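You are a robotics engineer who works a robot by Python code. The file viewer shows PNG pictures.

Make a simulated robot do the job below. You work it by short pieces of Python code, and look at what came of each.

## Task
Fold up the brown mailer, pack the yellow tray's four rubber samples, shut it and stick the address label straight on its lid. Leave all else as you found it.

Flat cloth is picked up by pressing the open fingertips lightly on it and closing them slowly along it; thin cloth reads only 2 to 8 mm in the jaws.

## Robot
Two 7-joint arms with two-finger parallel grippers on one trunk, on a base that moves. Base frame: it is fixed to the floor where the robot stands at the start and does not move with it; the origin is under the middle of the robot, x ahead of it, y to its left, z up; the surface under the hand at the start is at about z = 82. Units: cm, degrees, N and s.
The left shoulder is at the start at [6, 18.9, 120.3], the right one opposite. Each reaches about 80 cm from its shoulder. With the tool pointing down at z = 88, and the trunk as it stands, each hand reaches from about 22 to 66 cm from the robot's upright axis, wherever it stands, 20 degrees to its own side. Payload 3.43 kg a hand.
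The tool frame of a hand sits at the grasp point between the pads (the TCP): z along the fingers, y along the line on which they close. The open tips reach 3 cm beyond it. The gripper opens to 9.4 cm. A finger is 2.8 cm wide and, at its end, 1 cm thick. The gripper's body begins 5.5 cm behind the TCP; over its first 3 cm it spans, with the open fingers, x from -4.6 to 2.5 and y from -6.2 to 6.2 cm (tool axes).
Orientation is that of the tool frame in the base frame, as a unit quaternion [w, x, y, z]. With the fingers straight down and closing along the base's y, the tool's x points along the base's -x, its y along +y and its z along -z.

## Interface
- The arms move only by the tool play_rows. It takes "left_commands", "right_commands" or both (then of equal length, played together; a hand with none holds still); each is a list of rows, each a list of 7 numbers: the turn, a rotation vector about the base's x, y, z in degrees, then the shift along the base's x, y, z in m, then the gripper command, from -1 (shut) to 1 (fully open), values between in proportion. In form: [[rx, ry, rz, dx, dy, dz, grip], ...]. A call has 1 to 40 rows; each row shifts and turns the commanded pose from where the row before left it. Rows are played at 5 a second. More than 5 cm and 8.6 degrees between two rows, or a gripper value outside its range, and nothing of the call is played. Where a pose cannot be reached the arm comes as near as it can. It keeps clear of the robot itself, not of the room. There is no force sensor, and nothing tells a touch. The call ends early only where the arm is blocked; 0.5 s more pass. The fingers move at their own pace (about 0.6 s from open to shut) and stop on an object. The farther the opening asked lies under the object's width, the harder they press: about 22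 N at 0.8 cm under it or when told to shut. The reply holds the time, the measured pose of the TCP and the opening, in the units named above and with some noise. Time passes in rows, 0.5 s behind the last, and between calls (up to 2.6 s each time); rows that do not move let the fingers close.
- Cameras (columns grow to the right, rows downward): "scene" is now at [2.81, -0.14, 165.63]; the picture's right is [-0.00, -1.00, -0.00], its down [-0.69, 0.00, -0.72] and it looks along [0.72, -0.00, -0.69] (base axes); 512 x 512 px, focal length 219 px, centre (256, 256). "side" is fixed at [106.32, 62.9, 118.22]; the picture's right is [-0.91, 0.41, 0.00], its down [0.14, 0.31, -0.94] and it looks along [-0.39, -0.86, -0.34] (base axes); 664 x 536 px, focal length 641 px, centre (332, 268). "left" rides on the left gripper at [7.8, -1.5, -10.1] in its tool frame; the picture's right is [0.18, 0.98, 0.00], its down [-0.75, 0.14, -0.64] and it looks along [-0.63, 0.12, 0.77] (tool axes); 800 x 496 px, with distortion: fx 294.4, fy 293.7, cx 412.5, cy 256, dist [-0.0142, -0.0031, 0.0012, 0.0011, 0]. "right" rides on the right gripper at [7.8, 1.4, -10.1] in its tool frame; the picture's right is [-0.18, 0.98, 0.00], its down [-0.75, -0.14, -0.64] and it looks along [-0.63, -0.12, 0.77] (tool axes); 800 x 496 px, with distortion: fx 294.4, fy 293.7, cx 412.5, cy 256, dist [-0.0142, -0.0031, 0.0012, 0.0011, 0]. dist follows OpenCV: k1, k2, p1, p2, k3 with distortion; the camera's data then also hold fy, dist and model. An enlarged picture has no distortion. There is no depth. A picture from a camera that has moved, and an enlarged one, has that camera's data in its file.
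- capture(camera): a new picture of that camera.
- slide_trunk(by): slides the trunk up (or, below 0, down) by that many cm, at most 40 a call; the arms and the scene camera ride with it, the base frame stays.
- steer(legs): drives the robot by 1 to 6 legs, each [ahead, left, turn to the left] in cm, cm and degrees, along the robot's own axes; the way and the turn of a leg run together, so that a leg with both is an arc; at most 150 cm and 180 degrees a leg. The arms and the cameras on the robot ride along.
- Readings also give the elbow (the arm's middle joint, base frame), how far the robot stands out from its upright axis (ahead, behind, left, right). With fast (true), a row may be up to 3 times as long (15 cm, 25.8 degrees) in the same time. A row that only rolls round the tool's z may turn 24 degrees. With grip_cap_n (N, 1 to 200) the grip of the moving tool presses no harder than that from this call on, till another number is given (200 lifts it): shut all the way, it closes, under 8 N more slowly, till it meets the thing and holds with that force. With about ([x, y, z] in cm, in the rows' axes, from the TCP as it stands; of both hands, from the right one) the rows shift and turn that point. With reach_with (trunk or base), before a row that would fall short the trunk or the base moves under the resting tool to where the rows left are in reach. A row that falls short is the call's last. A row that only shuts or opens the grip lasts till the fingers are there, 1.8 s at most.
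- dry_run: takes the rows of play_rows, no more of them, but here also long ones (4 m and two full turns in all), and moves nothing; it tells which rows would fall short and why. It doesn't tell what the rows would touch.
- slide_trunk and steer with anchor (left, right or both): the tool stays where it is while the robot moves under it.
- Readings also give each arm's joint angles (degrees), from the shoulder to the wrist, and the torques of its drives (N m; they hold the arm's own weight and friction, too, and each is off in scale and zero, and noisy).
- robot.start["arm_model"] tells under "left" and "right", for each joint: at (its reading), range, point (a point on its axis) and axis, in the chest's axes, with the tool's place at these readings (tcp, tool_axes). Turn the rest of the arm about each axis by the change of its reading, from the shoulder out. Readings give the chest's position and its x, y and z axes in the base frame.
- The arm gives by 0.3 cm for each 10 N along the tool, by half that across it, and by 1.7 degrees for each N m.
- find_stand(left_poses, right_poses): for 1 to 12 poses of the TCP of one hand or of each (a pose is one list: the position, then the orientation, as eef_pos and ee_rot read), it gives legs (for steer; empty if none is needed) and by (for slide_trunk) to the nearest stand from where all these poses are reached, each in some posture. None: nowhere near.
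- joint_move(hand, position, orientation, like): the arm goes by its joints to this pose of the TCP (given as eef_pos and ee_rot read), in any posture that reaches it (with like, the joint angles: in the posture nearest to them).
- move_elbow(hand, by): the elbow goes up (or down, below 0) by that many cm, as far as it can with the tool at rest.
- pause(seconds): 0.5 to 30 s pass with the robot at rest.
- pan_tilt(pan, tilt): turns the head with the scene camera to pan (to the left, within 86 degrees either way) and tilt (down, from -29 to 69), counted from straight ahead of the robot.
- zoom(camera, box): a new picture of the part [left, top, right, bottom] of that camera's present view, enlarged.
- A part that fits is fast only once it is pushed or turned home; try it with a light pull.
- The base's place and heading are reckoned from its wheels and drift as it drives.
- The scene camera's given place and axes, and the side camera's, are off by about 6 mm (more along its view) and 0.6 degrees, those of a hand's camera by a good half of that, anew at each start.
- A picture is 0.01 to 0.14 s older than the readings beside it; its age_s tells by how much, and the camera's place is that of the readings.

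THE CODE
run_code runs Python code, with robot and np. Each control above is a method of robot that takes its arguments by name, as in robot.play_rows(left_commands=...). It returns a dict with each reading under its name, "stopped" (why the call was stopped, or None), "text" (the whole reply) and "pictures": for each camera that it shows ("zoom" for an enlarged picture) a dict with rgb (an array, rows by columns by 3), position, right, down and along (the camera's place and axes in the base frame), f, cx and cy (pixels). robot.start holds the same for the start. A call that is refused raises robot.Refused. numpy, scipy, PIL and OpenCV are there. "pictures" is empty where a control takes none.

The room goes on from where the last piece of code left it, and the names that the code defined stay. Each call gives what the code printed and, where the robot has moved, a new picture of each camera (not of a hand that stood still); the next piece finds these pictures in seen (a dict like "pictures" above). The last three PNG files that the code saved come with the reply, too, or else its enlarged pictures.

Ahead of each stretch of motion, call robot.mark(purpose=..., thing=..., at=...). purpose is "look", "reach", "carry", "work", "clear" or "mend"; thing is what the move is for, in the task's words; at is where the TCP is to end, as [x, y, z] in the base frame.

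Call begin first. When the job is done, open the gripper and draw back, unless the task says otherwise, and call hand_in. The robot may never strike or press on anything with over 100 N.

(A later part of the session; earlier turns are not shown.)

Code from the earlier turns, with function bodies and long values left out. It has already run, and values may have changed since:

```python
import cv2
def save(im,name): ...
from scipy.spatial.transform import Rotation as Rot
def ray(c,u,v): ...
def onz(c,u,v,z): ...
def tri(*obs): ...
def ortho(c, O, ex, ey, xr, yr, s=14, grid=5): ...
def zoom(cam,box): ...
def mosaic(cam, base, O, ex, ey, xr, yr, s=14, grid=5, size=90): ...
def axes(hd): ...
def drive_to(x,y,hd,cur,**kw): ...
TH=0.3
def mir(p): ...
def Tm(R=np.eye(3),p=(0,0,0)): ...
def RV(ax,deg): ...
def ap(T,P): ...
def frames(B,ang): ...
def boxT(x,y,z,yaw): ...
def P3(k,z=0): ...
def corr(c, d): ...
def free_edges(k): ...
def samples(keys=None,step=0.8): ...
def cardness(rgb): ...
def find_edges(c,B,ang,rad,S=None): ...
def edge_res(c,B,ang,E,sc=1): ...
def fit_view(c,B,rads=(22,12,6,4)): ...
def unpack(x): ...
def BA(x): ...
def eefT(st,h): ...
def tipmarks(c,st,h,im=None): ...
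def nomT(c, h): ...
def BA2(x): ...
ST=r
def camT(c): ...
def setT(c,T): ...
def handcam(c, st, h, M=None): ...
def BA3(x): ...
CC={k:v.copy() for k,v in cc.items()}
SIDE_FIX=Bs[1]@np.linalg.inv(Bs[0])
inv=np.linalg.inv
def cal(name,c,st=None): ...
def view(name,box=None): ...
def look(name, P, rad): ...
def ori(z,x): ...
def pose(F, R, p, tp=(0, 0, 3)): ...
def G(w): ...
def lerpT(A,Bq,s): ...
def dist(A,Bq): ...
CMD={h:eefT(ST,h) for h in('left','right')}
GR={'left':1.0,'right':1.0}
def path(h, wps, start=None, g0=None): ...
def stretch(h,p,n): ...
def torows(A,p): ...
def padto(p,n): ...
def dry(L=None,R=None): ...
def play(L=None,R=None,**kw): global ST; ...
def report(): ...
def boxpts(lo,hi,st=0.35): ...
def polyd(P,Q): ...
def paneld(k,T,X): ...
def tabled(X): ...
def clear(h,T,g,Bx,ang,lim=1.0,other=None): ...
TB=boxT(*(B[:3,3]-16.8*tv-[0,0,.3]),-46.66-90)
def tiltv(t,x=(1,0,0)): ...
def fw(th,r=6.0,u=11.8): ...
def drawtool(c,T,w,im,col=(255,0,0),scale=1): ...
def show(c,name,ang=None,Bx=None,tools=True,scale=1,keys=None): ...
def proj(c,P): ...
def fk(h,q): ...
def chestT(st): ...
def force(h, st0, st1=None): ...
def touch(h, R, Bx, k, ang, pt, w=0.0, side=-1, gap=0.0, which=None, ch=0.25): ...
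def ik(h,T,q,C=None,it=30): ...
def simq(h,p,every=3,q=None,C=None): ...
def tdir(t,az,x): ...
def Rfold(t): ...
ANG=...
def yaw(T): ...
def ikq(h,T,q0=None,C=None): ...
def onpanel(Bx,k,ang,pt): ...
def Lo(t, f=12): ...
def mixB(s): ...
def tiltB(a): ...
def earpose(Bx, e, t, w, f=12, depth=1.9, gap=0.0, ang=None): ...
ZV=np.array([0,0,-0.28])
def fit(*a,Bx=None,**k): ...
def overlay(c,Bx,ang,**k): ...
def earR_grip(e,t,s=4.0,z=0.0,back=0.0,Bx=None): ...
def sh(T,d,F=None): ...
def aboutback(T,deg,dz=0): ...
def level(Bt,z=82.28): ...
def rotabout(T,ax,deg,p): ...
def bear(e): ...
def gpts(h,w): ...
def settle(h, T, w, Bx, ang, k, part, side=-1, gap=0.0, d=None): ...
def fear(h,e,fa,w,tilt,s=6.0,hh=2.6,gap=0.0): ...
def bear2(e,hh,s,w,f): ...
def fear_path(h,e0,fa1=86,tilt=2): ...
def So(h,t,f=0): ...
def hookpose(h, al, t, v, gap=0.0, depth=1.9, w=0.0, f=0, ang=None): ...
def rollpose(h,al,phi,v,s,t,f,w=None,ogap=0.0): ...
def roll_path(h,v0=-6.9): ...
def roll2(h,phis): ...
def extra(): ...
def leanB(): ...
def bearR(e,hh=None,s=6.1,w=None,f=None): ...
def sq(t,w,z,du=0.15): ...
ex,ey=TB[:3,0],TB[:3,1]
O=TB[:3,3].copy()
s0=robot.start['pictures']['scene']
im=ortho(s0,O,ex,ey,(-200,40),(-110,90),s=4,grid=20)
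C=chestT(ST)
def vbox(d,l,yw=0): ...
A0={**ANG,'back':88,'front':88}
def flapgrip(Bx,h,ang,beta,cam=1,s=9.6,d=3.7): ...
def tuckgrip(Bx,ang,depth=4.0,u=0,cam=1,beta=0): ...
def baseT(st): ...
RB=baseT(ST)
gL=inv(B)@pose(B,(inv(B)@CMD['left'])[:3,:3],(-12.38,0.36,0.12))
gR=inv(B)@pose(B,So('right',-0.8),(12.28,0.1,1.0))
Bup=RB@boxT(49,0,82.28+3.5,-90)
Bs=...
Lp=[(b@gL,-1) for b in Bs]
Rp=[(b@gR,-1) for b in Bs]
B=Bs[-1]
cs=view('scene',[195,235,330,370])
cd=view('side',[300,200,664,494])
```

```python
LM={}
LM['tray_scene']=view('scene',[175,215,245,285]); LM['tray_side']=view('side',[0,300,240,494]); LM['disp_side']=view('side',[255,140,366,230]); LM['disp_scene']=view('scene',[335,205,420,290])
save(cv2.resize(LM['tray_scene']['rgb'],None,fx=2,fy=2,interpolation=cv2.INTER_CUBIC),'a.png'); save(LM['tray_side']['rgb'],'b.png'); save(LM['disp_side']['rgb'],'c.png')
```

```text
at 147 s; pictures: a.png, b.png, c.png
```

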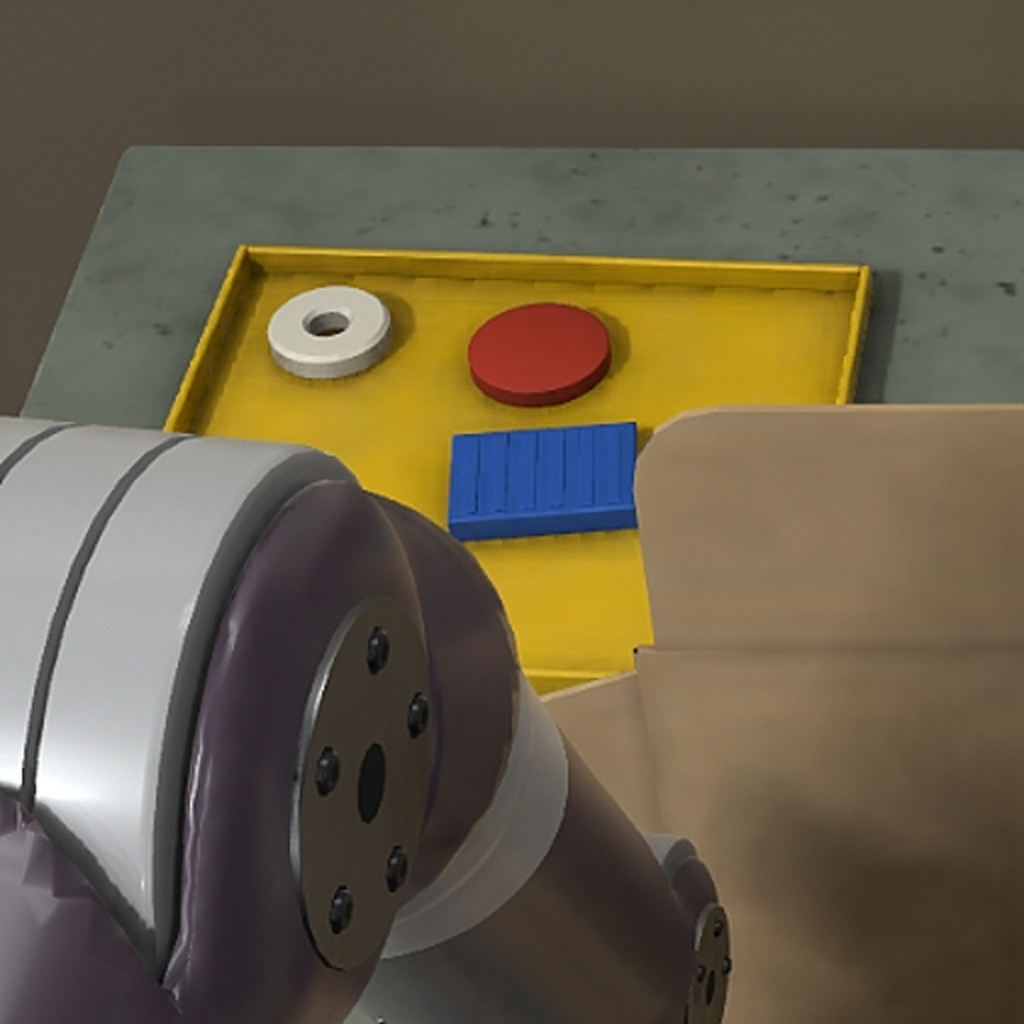

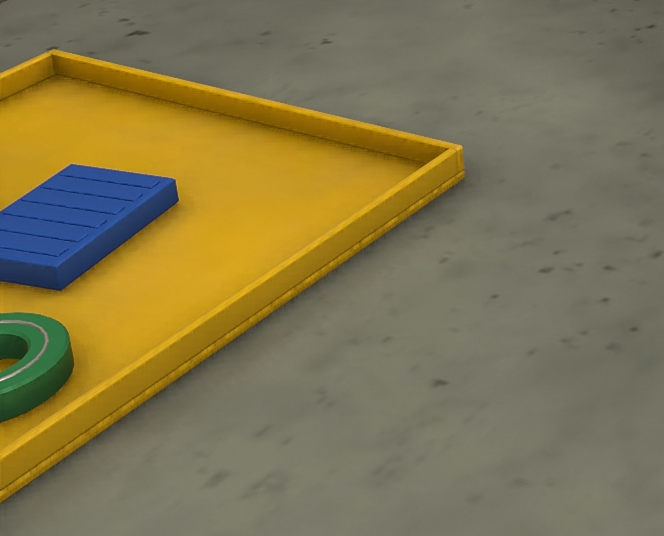

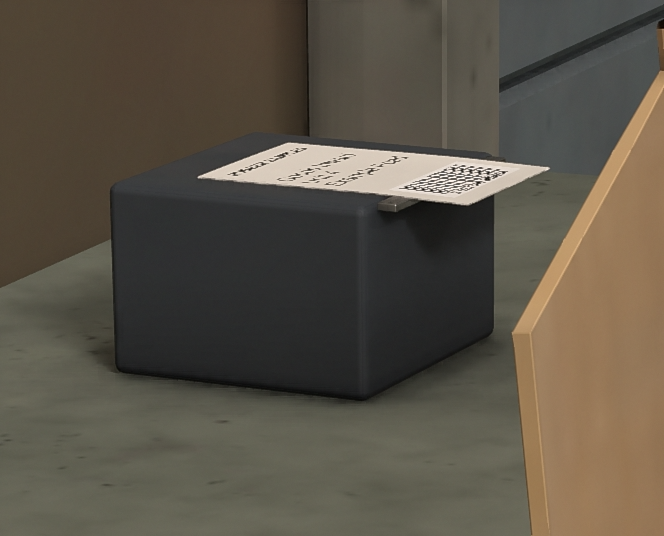

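```python
a,b=LM['tray_scene'],LM['tray_side']; iT=inv(TB)
for n,o1,o2 in(('tray far right',(434,133.5),(53,50)),('blue far right',(318,211.5),(72,165)),('blue near left',(224.5,258),(57,267))):
    p,r=tri((a,*o1),(b,*o2)); print(n,ap(iT,p),r)
zt=81.98-0.28
print('table back left',ap(iT,onz(a,64,73,zt)),'left edge',ap(iT,onz(a,10.5,208,zt)))
print('tray far left',ap(iT,onz(a,121.5,123,zt+1.4)),'near right',ap(iT,onz(b,461,146,zt+1.4)),ap(iT,onz(b,465,178,zt)),'near edge',ap(iT,onz(b,0,500,zt)))
print('washer',ap(iT,onz(a,164,162,zt+1.3)),'red',ap(iT,onz(a,270,173.5,zt+1.3)))
def legs_to(stands,RB):
    cur=inv(TB)@RB; x0,y0,h0=cur[0,3],cur[1,3],yaw(cur); L=[]; tr=[]
    for x,y,hd in stands:
        d=np.array([x-x0,y-y0]); dh=hd-h0; t=np.radians(dh); a_=-np.radians(h0)-t/2
        l=np.array([[np.cos(a_),-np.sin(a_)],[np.sin(a_),np.cos(a_)]])@d/(np.sinc(t/2/np.pi)); L.append([float(l[0]),float(l[1]),float(dh)])
        p=np.array([x0,y0],float)
        for s in np.linspace(0,1,41)[:-1]+1/80:
            hh=np.radians(h0+dh*s); p=p+np.array([[np.cos(hh),-np.sin(hh)],[np.sin(hh),np.cos(hh)]])@l/40; tr.append((*p,np.degrees(hh)))
        x0,y0,h0=x,y,hd
    return L,np.array(tr)
L,tr=legs_to([(-63,-27,45),(-79,21,0)],baseT(ST)); print(L)
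for x,y,hd in tr[::6]:
    R2=RV((0,0,1),-hd)[:2,:2]; print('%.0f %.0f %.0f'%(x,y,hd),'leg in robot',(R2@(np.array([-41.5,3])-[x,y])).round(0),'corner',(R2@(np.array([-46.5,0])-[x,y])).round(0),'box',(np.array([x,y])+49*R2[0]).round(0))
```

```text
tray far right [-13.62  63.81   1.35] [0.05, 0.05]
blue far right [-21.98  54.09   1.28] [0.06, 0.06]
blue near left [-28.3   48.47   1.34] [0.19, 0.19]
table back left [-46.67  74.31  -0.28] left edge [-46.73  56.3   -0.28]
tray far left [-39.57  65.45   1.12] near right [-14.43  40.11   1.12] [-14.63  39.91  -0.28] near edge [-37.76  41.19  -0.28]
washer [-35.16  60.5    1.02] red [-26.44  59.09   1.02]
[[-7.688884499268092, 64.21633157029704, -45.66], [3.6806047380424403, 51.790038857668534, -45.0]]
-4 -44 90 leg in robot [47. 38.] corner [44. 43.] box [-4.  5.]
-14 -44 83 leg in robot [44. 33.] corner [40. 38.] box [-8.  4.]
-23 -44 76 leg in robot [41. 29.] corner [37. 33.] box [-12.   4.]
-33 -42 70 leg in robot [39. 24.] corner [34. 28.] box [-16.   4.]
-42 -39 63 leg in robot [37. 19.] corner [33. 22.] box [-20.   5.]
-51 -35 56 leg in robot [37. 14.] corner [31. 16.] box [-23.   6.]
-59 -30 49 leg in robot [36.  8.] corner [31. 10.] box [-27.   7.]
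-65 -24 42 leg in robot [36.  4.] corner [30.  5.] box [-29.   9.]
-70 -18 35 leg in robot [35.  0.] corner [29.  1.] box [-30.  11.]
-73 -11 29 leg in robot [35. -3.] corner [29. -4.] box [-30.  13.]
-76 -3 22 leg in robot [35. -7.] corner [29. -8.] box [-31.  15.]
-78 4 15 leg in robot [ 35. -11.] corner [ 29. -12.] box [-31.  17.]
-79 12 8 leg in robot [ 36. -14.] corner [ 30. -17.] box [-31.  19.]
-79 20 2 leg in robot [ 37. -18.] corner [ 32. -21.] box [-30.  21.]
at 147 s; pictures: none, as the robot has not moved
```

```python
RB0=baseT(ST); tgt=TB@boxT(-79,21,-81.98,0)
robot.mark(purpose='carry',thing='brown mailer: carry it round the table corner to the yellow tray',at=[float(x) for x in (tgt@inv(RB0)@CMD['right'])[:3,3]])
r=robot.steer(legs=L); print(r['text'])
ST=r; RB1=baseT(ST); D=RB1@inv(RB0)
for h in CMD: CMD[h]=D@CMD[h]
B=D@B; report()
print('robot in TB',ap(inv(TB),RB1[:3,3]),yaw(inv(TB)@RB1))
```

```text
clock: 153.4
left_eef_pos: [99.66, 7.6, 88.87]
left_ee_rot: [0.002, 0.94, 0.342, 0.0]
left_gripper_width: 1.34
left_joint angles: [-8.4, 52.5, 16.3, 85.1, -0.1, 25.8, 7.3]
left_joint torques: [2.38, -14.39, -9.65, -3.08, -0.29, 0.02, -0.17]
left_elbow: [112.6, 15.83, 132.26]
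right_eef_pos: [83.67, 25.96, 89.82]
right_ee_rot: [-0.006, 0.937, 0.349, 0.0]
right_gripper_width: 1.3
right_joint angles: [-9.4, 54.7, 8.6, 90.6, -1.5, 26.4, 11.2]
right_joint torques: [0.86, -15.27, -8.88, -3.89, -0.34, 0.32, -0.18]
right_elbow: [93.61, 37.33, 133.38]
trunk travel left (down, up): [-77.2, 21.8]
robot x, y, heading: [128.77, 49.62, -138.6]
stands out: [54.2, 25.6, 26.2, 26.5]
chest position: [128.43, 49.44, 120.01]
chest axes: [[-0.7508, -0.6606, -0.0024], [0.6606, -0.7508, 0.0011], [-0.0025, -0.0007, 1.0]]
head pan, tilt: [-0.2, 43.7]
left tip(box) [-12.29   0.64   0.09] err [-0.25 -0.13 -0.03] 0.5 deg w 1.34 q [-8.4, 52.5, 16.3, 85.1, -0.1, 25.8, 7.3] tau [2.38, -14.39, -9.65, -3.08, -0.29, 0.02, -0.17]
right tip(box) [12.1   0.47  1.04] err [-0.18 -0.38  0.04] 0.6 deg w 1.3 q [-9.4, 54.7, 8.6, 90.6, -1.5, 26.4, 11.2] tau [0.86, -15.27, -8.88, -3.89, -0.34, 0.32, -0.18]
t 153.4 chest [128.43, 49.44, 120.01]
robot in TB [-78.05  20.93 -81.98] -1.9400000000000102
at 153 s; pictures: scene, right, left, side
```

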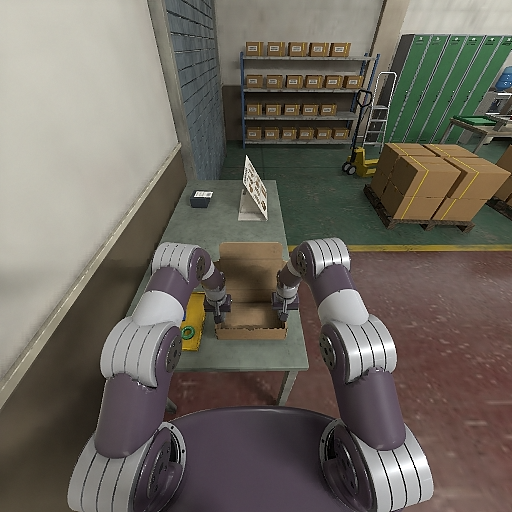

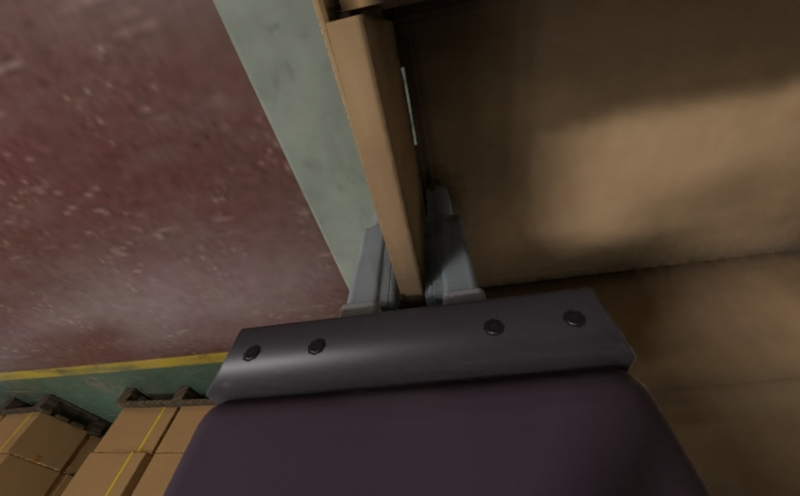

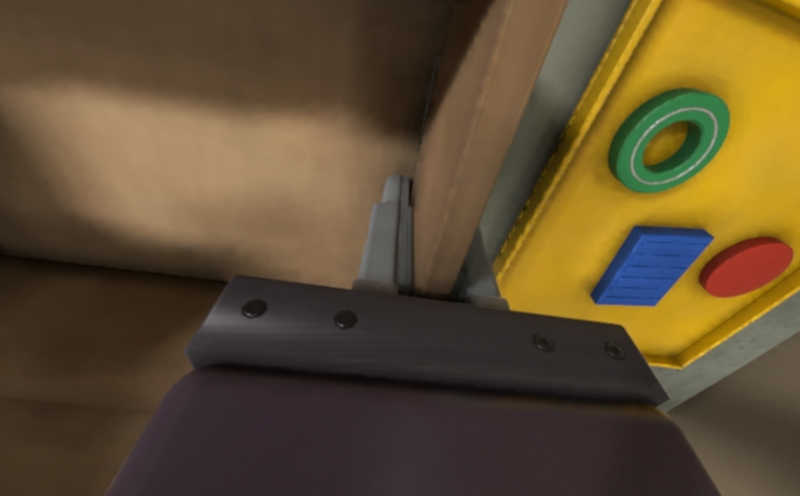

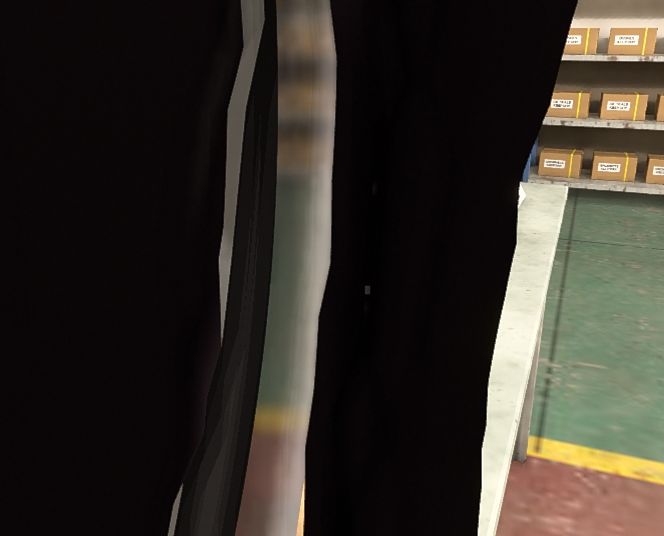

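```python
print(CC, ZV)
cs=view('scene',[160,225,320,385]); cl=view('left'); cr=view('right')
im=show(cs,None,scale=2)
def drawP(im,c,P,col=(255,0,255),scale=1,closed=False):
    uv=proj(c,np.array(P,float))*scale
    cv2.polylines(im,[((uv-.5)*16).astype(np.int32)],closed,col,1,cv2.LINE_AA,4); return im
def seg(a,b,n=20): return np.linspace(a,b,n)
TRAY=np.array([(-13.62,63.81,1.3),(-39.57,65.45,1.3),(-40.4,41.4,1.3),(-14.43,40.11,1.3)])
drawP(im,cs,ap(TB,np.vstack([seg((100,0,-.28),(-46.7,0,-.28)),seg((-46.7,0,-.28),(-46.7,74.3,-.28))])),scale=2)
drawP(im,cs,ap(TB,TRAY),scale=2,closed=True)
save(im,'a.png')
im=show(cl,None); drawP(im,cl,ap(TB,np.vstack([seg(TRAY[i],TRAY[(i+1)%4]) for i in range(4)]))); save(im,'b.png')
im=show(cr,None); drawP(im,cr,ap(TB,seg((-10,0,-.28),(-46.7,0,-.28)))); save(im,'c.png')
```

```text
{'scene': array([ 0.38, -0.17,  0.84, -0.21,  0.75,  0.1 ]), 'left': array([-0.35,  0.26,  0.3 , -0.03,  0.21, -0.31]), 'right': array([-0.18, -0.17, -0.47, -0.22, -0.09, -0.24]), 'side': array([-0.4 , -0.15, -0.15, -0.03, -0.1 , -0.05])} [ 0.    0.   -0.28]
at 153 s; pictures: a.png, b.png, c.png
```

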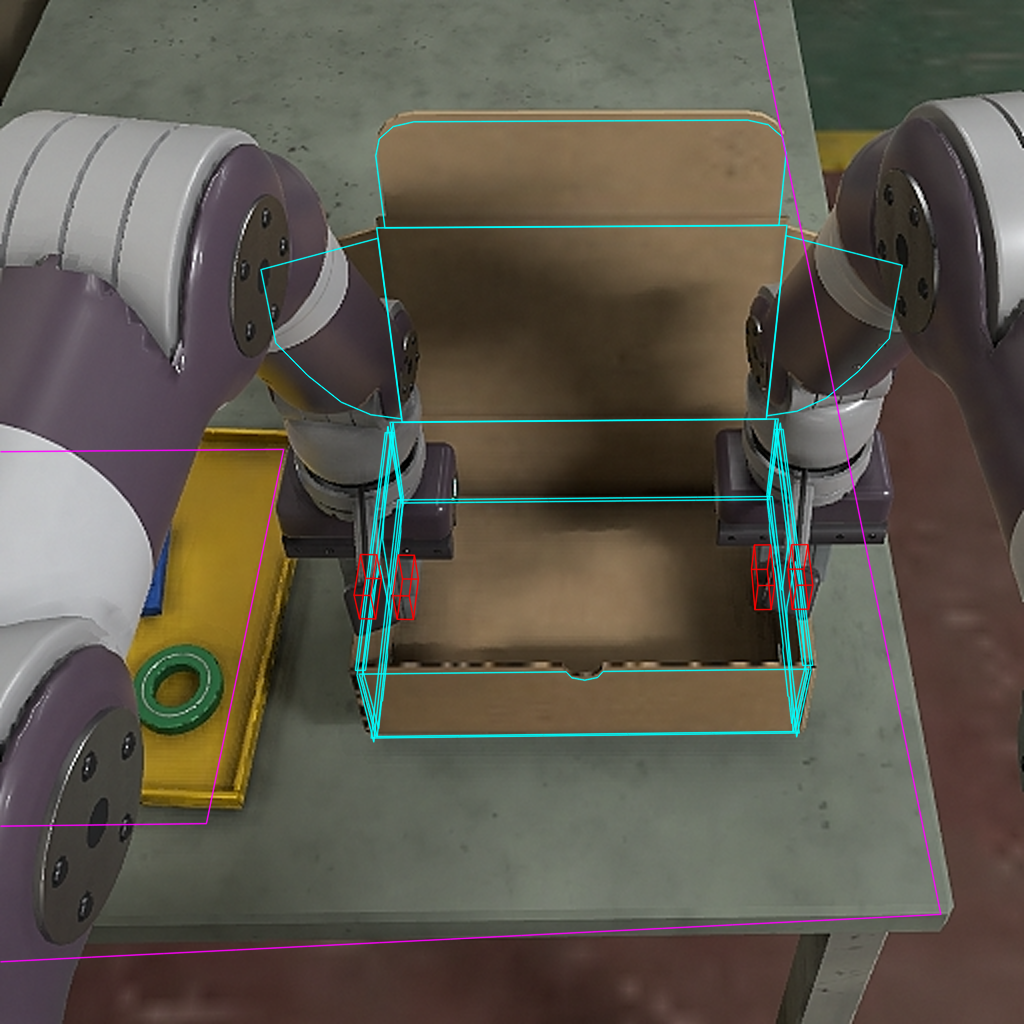

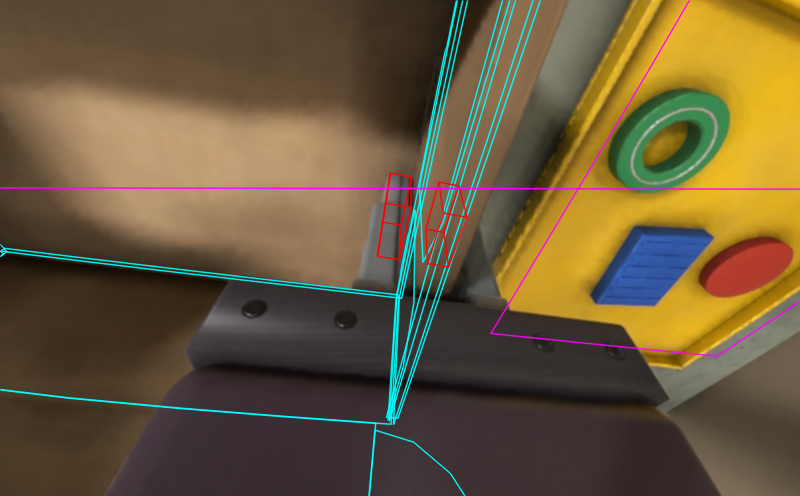

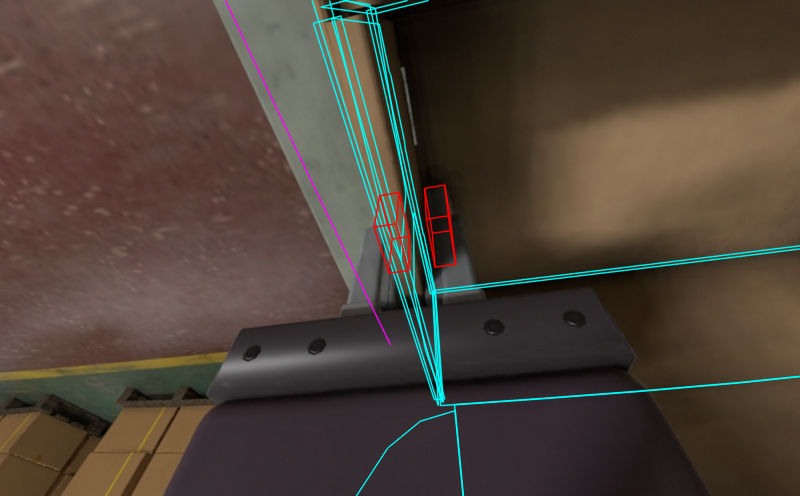

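```python
from scipy.optimize import least_squares
pc=onz(cs,951/2,909/2,zt); pf=onz(cs,792/2,0.5,zt); pl=onz(cs,100/2,921/2,zt); pt=onz(cs,241/2,794/2,zt+1.6)
def mkTB(x): return Tm(RV((0,0,1),yaw(TB)+x[2]),TB[:3,3]+[x[0],x[1],0])
def res(x):
    i=inv(mkTB(x)); a,b,c,d=[ap(i,p) for p in(pc,pf,pl,pt)]
    return [a[0]+46.7,a[1],b[1],c[0]+46.7,(d[0]+40.4)*.5,(d[1]-41.4)*.5]
r=least_squares(res,[0,0,0]); print(r.x,r.fun.round(2))
TB_old=TB.copy(); TB=mkTB(r.x); DR=TB@inv(TB_old); SIDE_FIX=DR@SIDE_FIX
print('box in TB',ap(inv(TB),B[:3,3]),yaw(inv(TB)@B),'robot',ap(inv(TB),baseT(ST)[:3,3]),yaw(inv(TB)@baseT(ST)))
# tracked poses: take up the chest's own reading
off=np.mean([eefT(ST,h)[:3,3]-CMD[h][:3,3] for h in CMD],0); off[2]=0
for h in CMD: CMD[h]=Tm(np.eye(3),off)@CMD[h]
B=Tm(np.eye(3),off)@B
dz=[-1.3,-2.4,-3.1,-3.55,-3.7]
Lp=[(sh(CMD['left'],(0,0,z+0.1*(z<-3))),-1) for z in dz]; Rp=[(sh(CMD['right'],(0,0,z)),-1) for z in dz]
robot.mark(purpose='carry',thing='brown mailer: set it down beside the yellow tray',at=[float(x) for x in Rp[-1][0][:3,3]])
play(L=Lp,R=Rp); extra(); B=level(B)
Lp=[(sh(CMD['left'],(0,0,z)),G(w)) for z,w in((0.1,1.3),(0.5,2.4),(1.2,3.6))]; Rp=[(sh(CMD['right'],(0,0,z)),G(w)) for z,w in((0.1,1.3),(0.2,2.4),(0.2,3.6))]
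robot.mark(purpose='clear',thing='brown mailer: let go of its walls',at=[float(x) for x in Lp[-1][0][:3,3]])
play(L=Lp,R=Rp); extra()
c1=look('right',ap(B,[11.5,-4,1]),5); c2=look('left',ap(B,[-11.5,-4,1]),5); cs=view('scene',[195,235,310,350])
save(c1['rgb'],'a.png'); save(c2['rgb'],'b.png'); show(cs,'c.png',scale=2)
```

```text
[-1.8   1.61 -1.97] [ 0.02  0.17  0.   -0.01 -0.01 -0.35]
box in TB [-30.02  20.66   3.8 ] -89.96717915780425 robot [-79.01  20.64 -81.98] 0.03282084219576558
left tip(box) [-12.46   0.5   -3.58] err [-0.02 -0.16 -0.1 ] 0.7 deg w 1.35 q [-8.4, 57.8, 17.1, 81.5, -0.3, 23.3, 7.6] tau [0.3, -12.06, -8.62, -2.12, 0.24, 0.07, -0.13]
right tip(box) [11.98  0.21 -2.59] err [ 0.11 -0.28  0.11] 0.9 deg w 1.3 q [-9.3, 59.9, 9.7, 86.9, -1.2, 23.4, 11.0] tau [-0.31, -15.1, -8.18, -2.94, -0.07, -0.04, -0.07]
t 154.7 chest [128.55, 49.3, 119.99]
left tip(box) [-12.52   0.14   1.2 ] err [ 0.28  0.03 -0.02] 0.7 deg w 3.58 q [-8.5, 55.6, 17.3, 83.1, -0.3, 23.6, 7.8] tau [0.49, -13.41, -9.6, -3.15, 0.39, 0.21, -0.12]
right tip(box) [12.2  -0.1   1.15] err [0.21 0.07 0.15] 0.7 deg w 3.61 q [-9.4, 59.4, 9.9, 87.6, -2.0, 23.2, 11.8] tau [-0.47, -14.93, -8.78, -3.77, 0.0, 0.0, 0.17]
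t 156.5 chest [128.56, 49.3, 119.99]
at 156 s; pictures: scene, right, left, side, a.png, b.png, c.png
```

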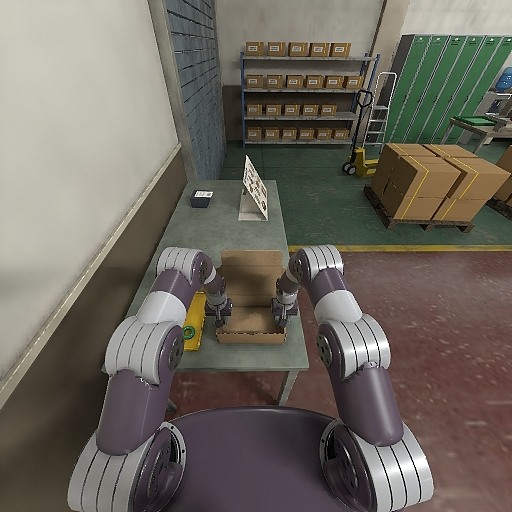

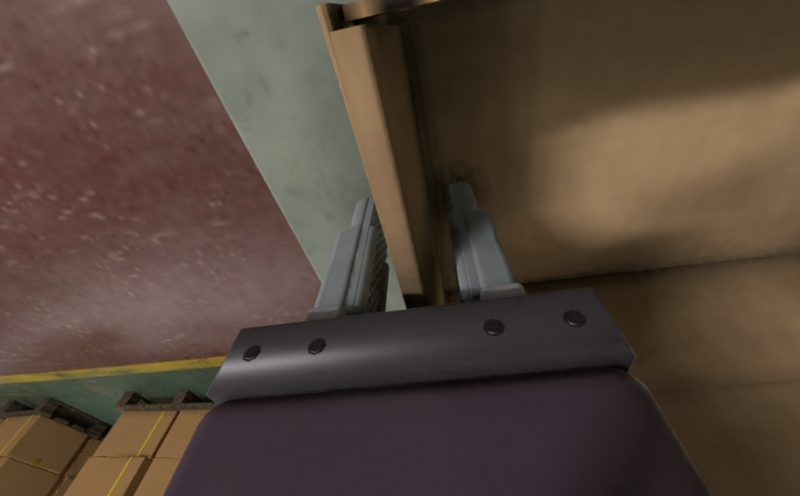

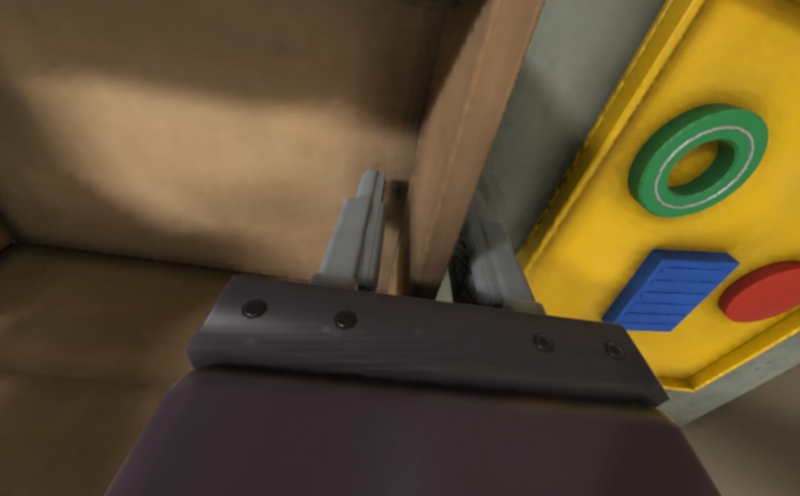

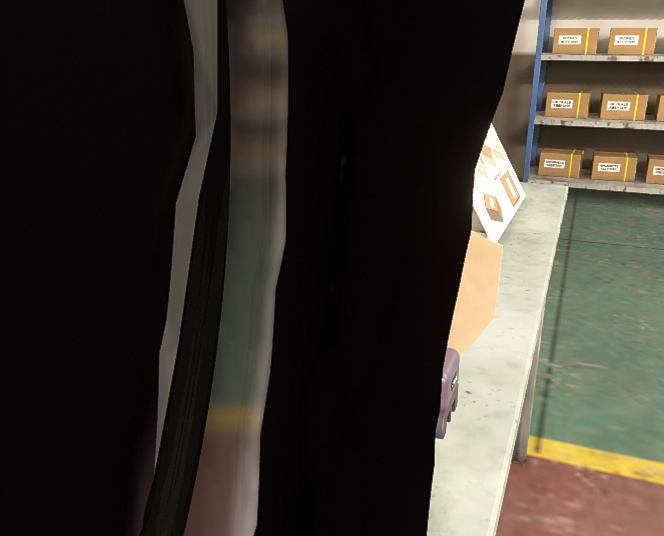

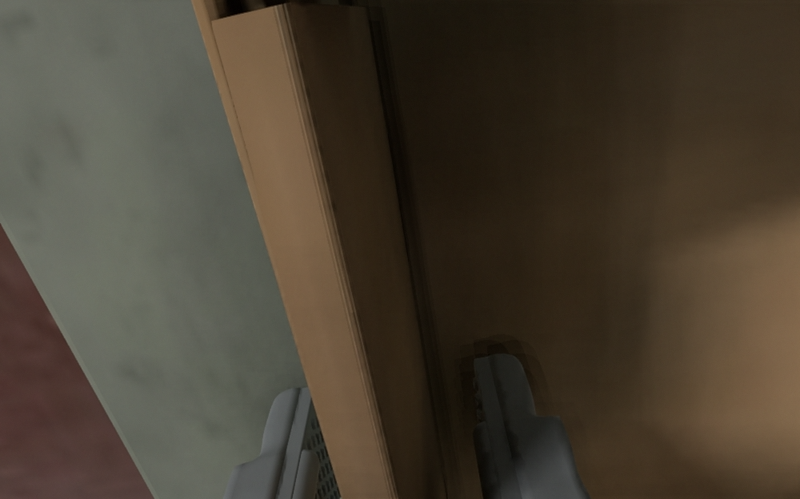

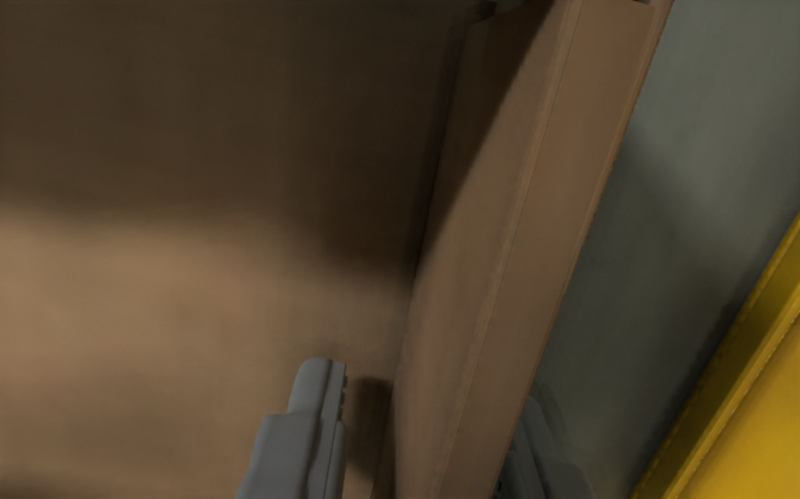

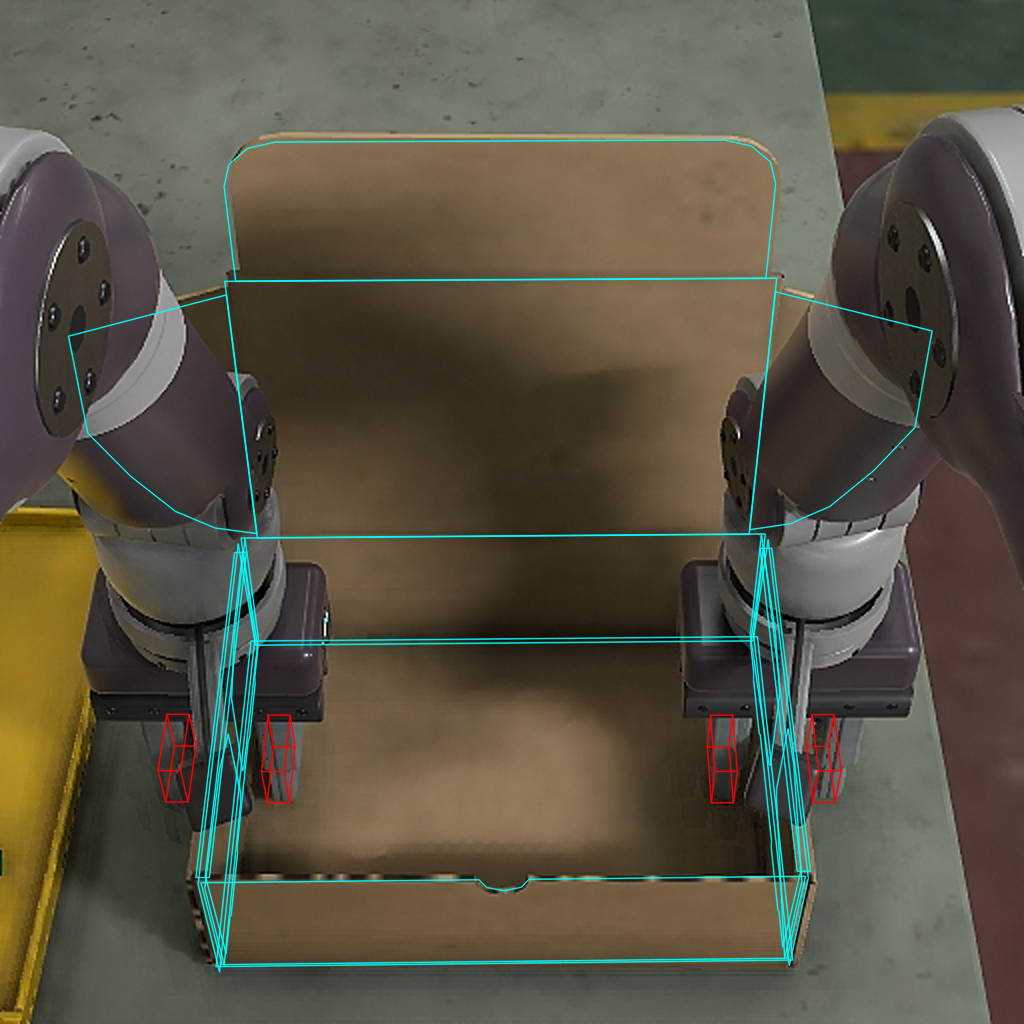

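```python
def enh(im,g=0.6):
    x=im.astype(float)/255; lo,hi=np.percentile(x,1),np.percentile(x,99); return (np.clip((x-lo)/(hi-lo),0,1)**g*255).astype(np.uint8)
cl=view('left'); cr=view('right')
print(proj(cl,ap(B,[[11.8,4,0],[11.8,-4,0]])),proj(cr,ap(B,[[-11.8,4,0],[-11.8,-4,0]])))
c1=view('left',[0,130,200,254]); c2=view('right',[340,10,500,110]); c3=view('left',[380,0,560,112])
save(enh(c1['rgb']),'a.png'); save(enh(c2['rgb']),'b.png'); save(enh(c3['rgb']),'c.png')
```

```text
[[   -20.71    191.18]
 [-10000.       36.12]] [[   849.81    200.41]
 [-10000.       46.39]]
at 156 s; pictures: a.png, b.png, c.png
```

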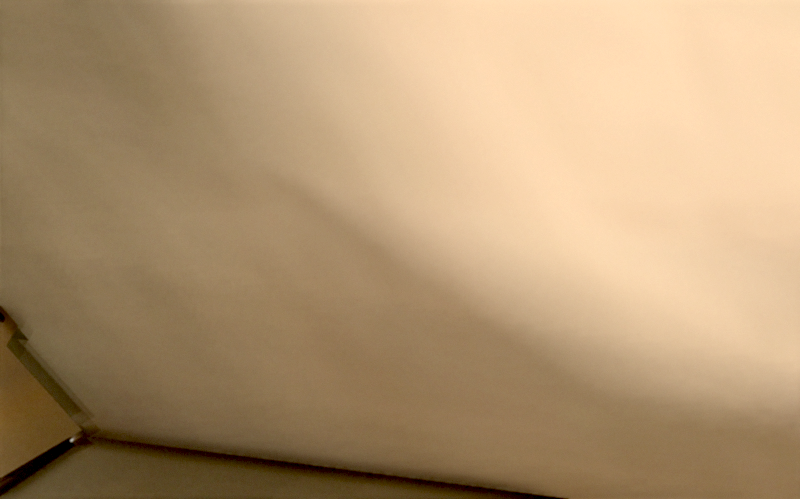

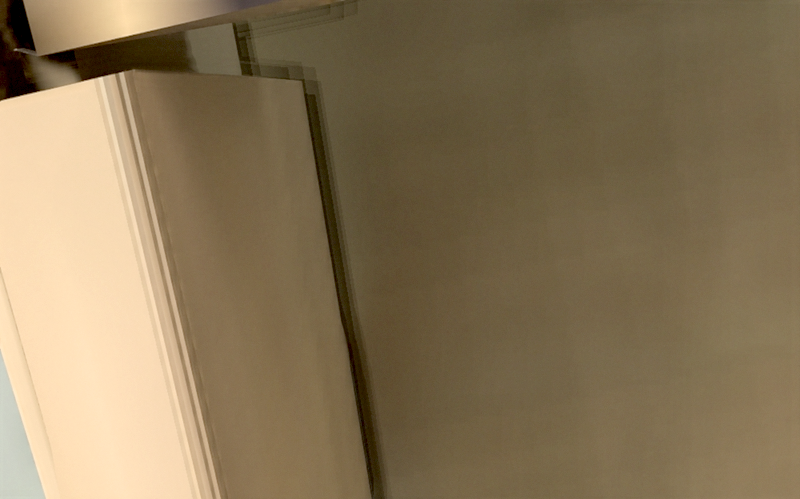

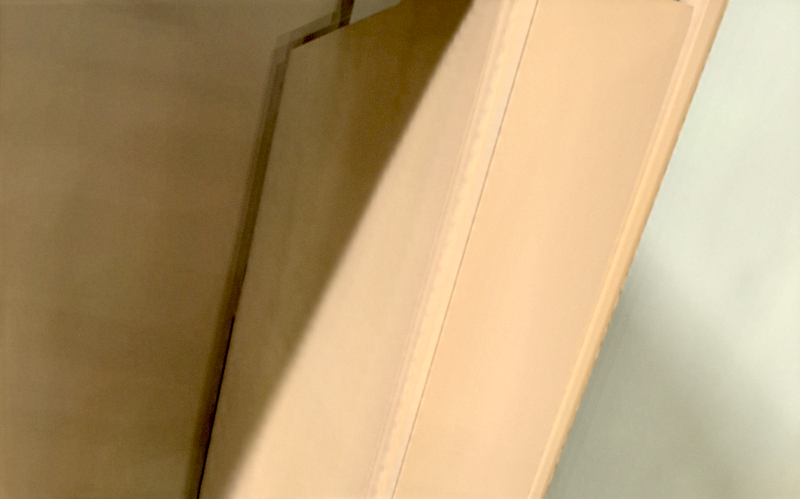

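```python
ex,ey=TB[:3,0],TB[:3,1]
def TO(z): return ap(TB,[0,0,z])
old=setT(LM['tray_scene'],DR@camT(LM['tray_scene']))
c1=view('left',[560,60,800,400])
i1=ortho(cl,TO(1.3),ex,ey,(-44,-12),(37,68),s=25,grid=5); i2=ortho(old,TO(1.3),ex,ey,(-44,-12),(37,68),s=25,grid=5)
cs=view('scene',[165,285,235,355]); i3=ortho(cs,TO(1.3),ex,ey,(-44,-12),(37,68),s=25,grid=5)
save(i1,'a.png'); save(i2,'b.png'); save(i3,'c.png')
```

```text
at 156 s; pictures: a.png, b.png, c.png
```

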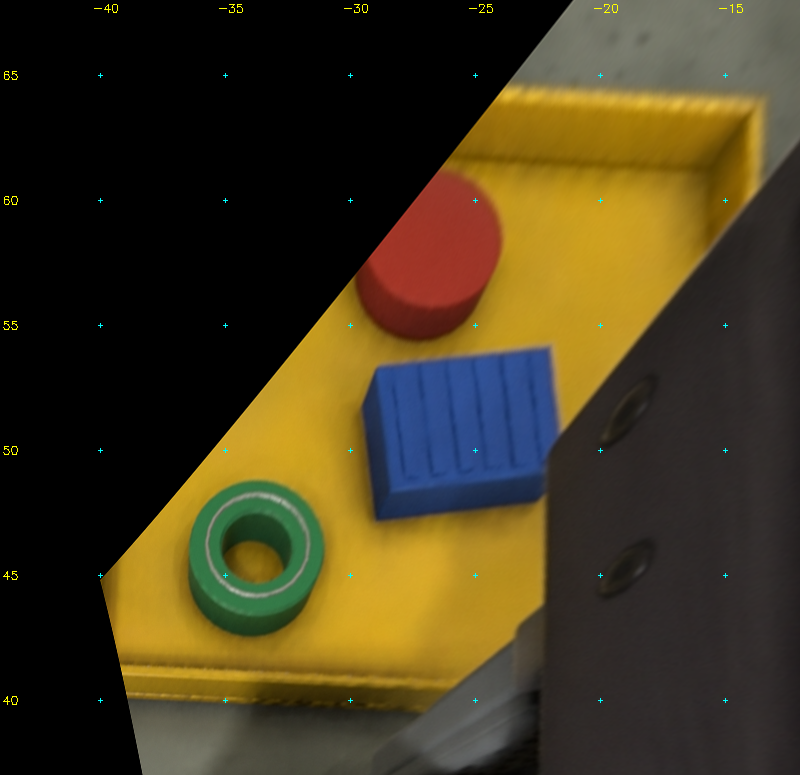

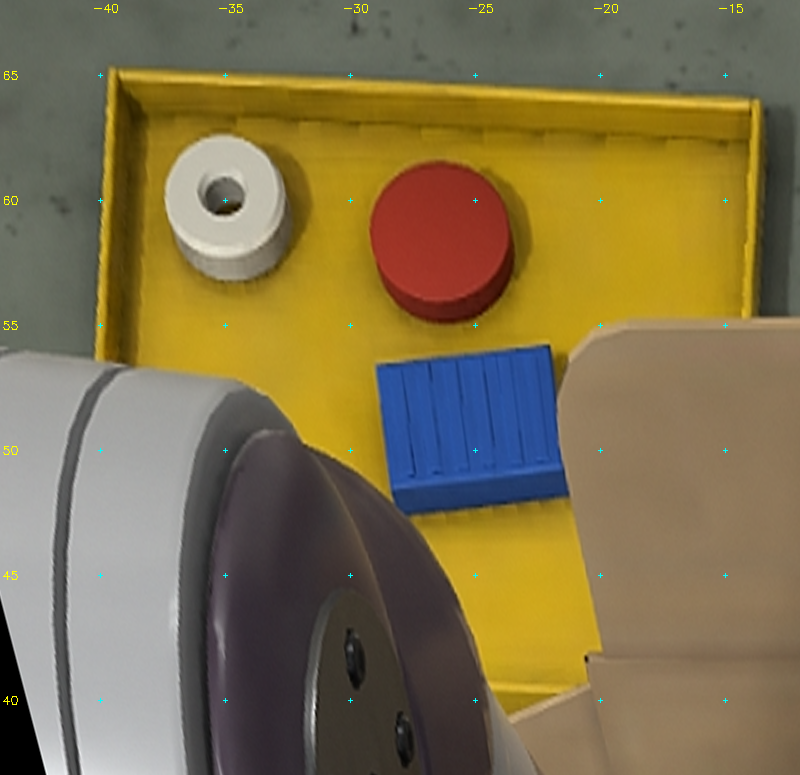

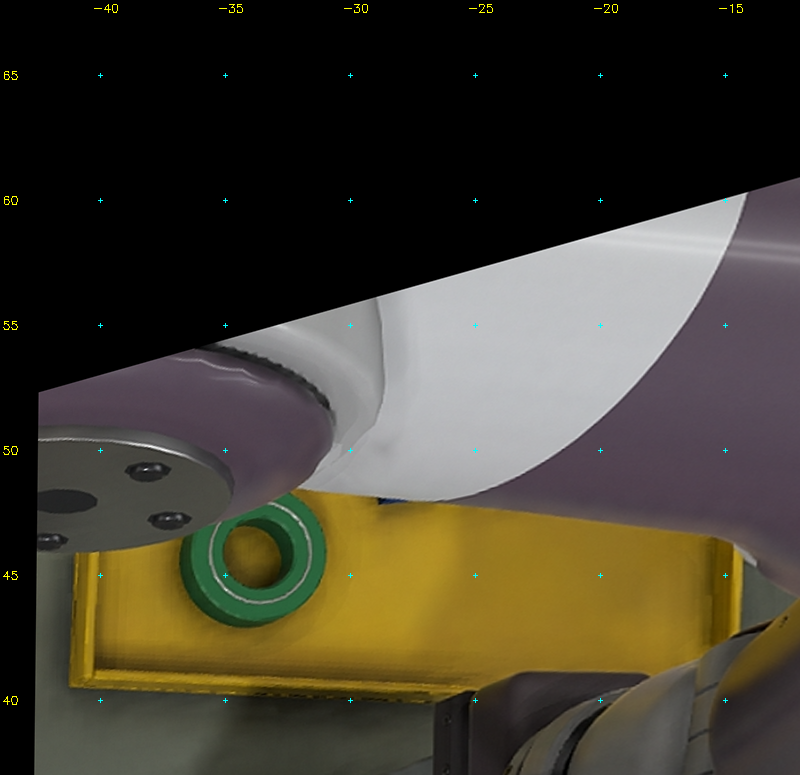

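```python
Bq,aq=fit([view('scene',[195,235,310,350])],keys=['back'],dof='xyr',ekeys=['lid','tuck','dustR','dustL','front','sideL','sideR'],rads=(10,5,3))
print((inv(B)@Bq)[:3,3])
def flow(F,pts,R0,R1,g0,g1,rad=4.0,v=3.6,v0=1.3,v1=1.0,rs=(0.2,0.8),gs=(0.25,0.7),om=8.0,acc=0.9):
    # tip path through pts (frame F) with rounded corners; the hand turns and the fingers move on the way
    P=[np.array(p,float) for p in pts]; Q=[P[0]]
    for i in range(1,len(P)-1):
        a,b,c=P[i-1:i+2]; la,lc=np.linalg.norm(a-b),np.linalg.norm(c-b); r=rad[i-1] if hasattr(rad,'__len__') else rad
        p0=b+(a-b)/la*min(r,la*(0.5 if i>1 else 0.95)); p2=b+(c-b)/lc*min(r,lc*(0.5 if i<len(P)-2 else 0.95))
        Q+=[(1-t)**2*p0+2*t*(1-t)*b+t*t*p2 for t in np.linspace(0,1,15)]
    Q=np.array(Q+[P[-1]]); s=np.r_[0,np.cumsum(np.linalg.norm(np.diff(Q,axis=0),axis=1))]; Ls=s[-1]
    S=np.linspace(0,Ls,400); X=np.stack([np.interp(S,s,Q[:,k]) for k in range(3)],1)
    ang=np.degrees(Rot.from_matrix(R1@R0.T).magnitude()); fr=np.clip((S/Ls-rs[0])/(rs[1]-rs[0]),0,1); fg=np.clip((S/Ls-gs[0])/(gs[1]-gs[0]),0,1)
    vv=np.minimum(v,np.minimum(np.sqrt(v0**2+2*acc*S),np.sqrt(v1**2+2*acc*0.6*(Ls-S))))
    dt=np.maximum(np.diff(S)/vv[1:],np.diff(fr)*ang/om); t=np.r_[0,np.cumsum(dt)]; n=int(np.ceil(t[-1])); out=[]
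    for ti in np.linspace(0,t[-1],n+1)[1:]:
        R=lerpT(Tm(R0),Tm(R1),np.interp(ti,t,fr))[:3,:3]
        out.append((pose(F,R,[np.interp(ti,t,X[:,k]) for k in range(3)]),g0+(g1-g0)*np.interp(ti,t,fg)))
    return out
def tipR(F,T): X=inv(F)@T; return ap(X,[0,0,3]),X[:3,:3]
def vert(cl): a=np.radians(cl+90); return ori((0,0,-1),(np.cos(a),np.sin(a),0))   # cl: direction of closing in TB; 90 = camera toward the robot
SAM={'green ring':dict(p=(-33.7,46.1),cl=135,w=5.3,o=7.0,put=(-4.2,-3.3)),
     'red disc':dict(p=(-26.5,58.6),cl=45,w=5.6,o=7.2,put=(4.2,2.6)),
     'blue block':dict(p=(-25.17,51.3),cl=96.7,w=5.0,o=7.2,put=(-4.2,3.0)),
     'white washer':dict(p=(-35.0,60.0),cl=90,w=4.8,o=6.3,put=(4.2,-3.3))}
def B2T(p): return ap(inv(TB)@B,p)
ZG=0.62; ZH=11.3
def to_pre(name,T0,g0,zp=4.2):
    s=SAM[name]; p0,R0=tipR(TB,T0); x,y=s['p']
    pts=[p0,(p0[0],p0[1],ZH)]
    if x>-28: pts.append((min(p0[0],-28.5),41,ZH))
    pts+=[(x,y,ZH-(2.5 if y>50 else 0.5)),(x,y,zp)]
    return flow(TB,pts,R0,vert(s['cl']),g0,G(s['o']),rad=3.5,rs=(0.3,0.85),gs=(0.4,0.8))
def to_box(name,T0):
    s=SAM[name]; p0,R0=tipR(TB,T0); q=B2T([*s['put'],0.33])
    pts=[p0,(p0[0],p0[1],ZH-(2.0 if p0[1]>50 else 0))]
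    if p0[0]>-28: pts.append((min(q[0],-28.5),41,ZH))
    pts+=[(q[0],q[1],ZH),q]
    return flow(TB,pts,R0,(inv(TB)@B)[:3,:3]@So('left',0),-1,-1,rad=3.5,rs=(0.1,0.6),v1=0.7)
def chk(h,P,ang=None,lim=1.2,other=None):
    for i,(T,g) in enumerate(P):
        r=clear(h,T,g,B,ang or ANG,lim,other=other)
        if r: print(' ',i,ap(inv(B)@T,[0,0,3]),r)
p0,R0=tipR(B,CMD['right'])
RW=flow(B,[p0,p0+[0,0,9.5],(20,-4,17)],R0,tdir(20,-5,(0.7,-0.7,0)),GR['right'],G(5),rs=(0.45,1),gs=(0.5,1))
print('right'); chk('right',RW)
T,g=CMD['left'],GR['left']; q=ST['left_joint angles']
for n in SAM:
    P=to_pre(n,T,g); print(n,'reach',len(P)); chk('left',P); q=simq('left',P,every=100,q=q)
    T=pose(TB,vert(SAM[n]['cl']),(*SAM[n]['p'],ZG)); P=to_box(n,T); print(n,'carry',len(P)); chk('left',[(t,G(SAM[n]['w'])) for t,_ in P],other=RW[-1]); q=simq('left',P,every=4,q=q)
    T,g=P[-1][0],G(SAM[n]['w']+1.3)
```

```text
fit xyr [0.26 0.41 0.2 ] {'back': 85.5} [(9, 0.42)] pts 
[0.26 0.41 0.  ]
right
  0 [12.28  0.1   2.74] ['f+/inR 1.15', 'f-/efR 1.02', 'f-/sideR 1.16']
  1 [12.28  0.1   5.36] ['f+/inR 1.15', 'f-/sideR 1.20']
green ring reach 12
  0 [-12.38   0.36   2.88] ['f-/spL 1.20', 'f-/inL 1.02']
  1 [-12.38   0.36   5.36] ['f-/spL 1.17', 'f-/inL 1.02']
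0 [-9. 54. 16. 84. -2. 26.  9.] 
11 [ 9. 46. 21. 94. -0. 19. 36.] 
green ring carry 15
  13 [-4.2 -3.3  1.2] ['f+/base 1.20', 'f-/base 1.20']
  14 [-4.2  -3.3   0.33] ['f+/table 0.63', 'f+/base 0.33', 'f-/table 0.63', 'f-/base 0.33']
0 [ 9. 49. 21. 92. -0. 18. 36.] 
4 [  3.  36.  18. 100.  -0.  26.  20.] 
8 [-16.  39.  16.  95.  -0.  30.  17.] 
12 [-20.  52.  18.  87.  -0.  23.  21.] 
14 [-20.  55.  19.  84.  -0.  21.  21.] 
red disc reach 16
0 [-20.  53.  18.  86.  -0.  23.  21.] 
15 [ 22.  63.   9.  69.  -0.  39. -67.] 
red disc carry 20
  19 [4.2  2.6  0.33] ['f+/table 0.63', 'f+/base 0.33', 'f-/table 0.63', 'f-/base 0.33']
0 [ 22.  66.  10.  67.  -0.  38. -67.] 
4 [ 15.  50.  12.  81.  -0.  38. -46.] 
8 [-3. 44. 14. 88. -0. 35. -8.] 
12 [-20.  50.  10.  79.  -0.  41.  20.] 
16 [-27.  65.   8.  65.  -0.  42.  27.] 
19 [-27.  71.   8.  61.  -0.  40.  27.] 
blue block reach 17
0 [-27.  68.   8.  63.  -0.  40.  27.] 
16 [14. 61. 11. 71. -0. 37. -7.] 
blue block carry 16
  15 [-4.2   3.    0.33] ['f+/table 0.63', 'f+/base 0.33', 'f-/table 0.63', 'f-/base 0.33']
0 [14. 64. 11. 70. -0. 35. -7.] 
4 [ 7. 47. 13. 84. -0. 36. -3.] 
8 [-10.  46.  12.  84.  -0.  37.  10.] 
12 [-18.  59.  12.  73.  -0.  36.  18.] 
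15 [-18.  65.  12.  70.  -0.  33.  18.] 
white washer reach 17
0 [-18.  62.  12.  71.  -0.  34.  18.] 
16 [ 28.  50.  18.  87.   0.  25. -28.] 
white washer carry 20
  19 [ 4.2  -3.3   0.33] ['f+/table 0.63', 'f+/base 0.33', 'f-/table 0.63', 'f-/base 0.33']
0 [ 28.  53.  19.  85.   0.  24. -28.] 
4 [ 19.  39.  19.  96.  -0.  26. -18.] 
8 [ -2.  36.  20. 100.  -0.  25.   2.] 
12 [-22.  41.  16.  92.  -0.  31.  22.] 
16 [-30.  54.  15.  80.  -0.  31.  30.] 
19 [-30.  61.  15.  76.  -0.  28.  30.]
at 156 s; pictures: 415_zoom.png
```

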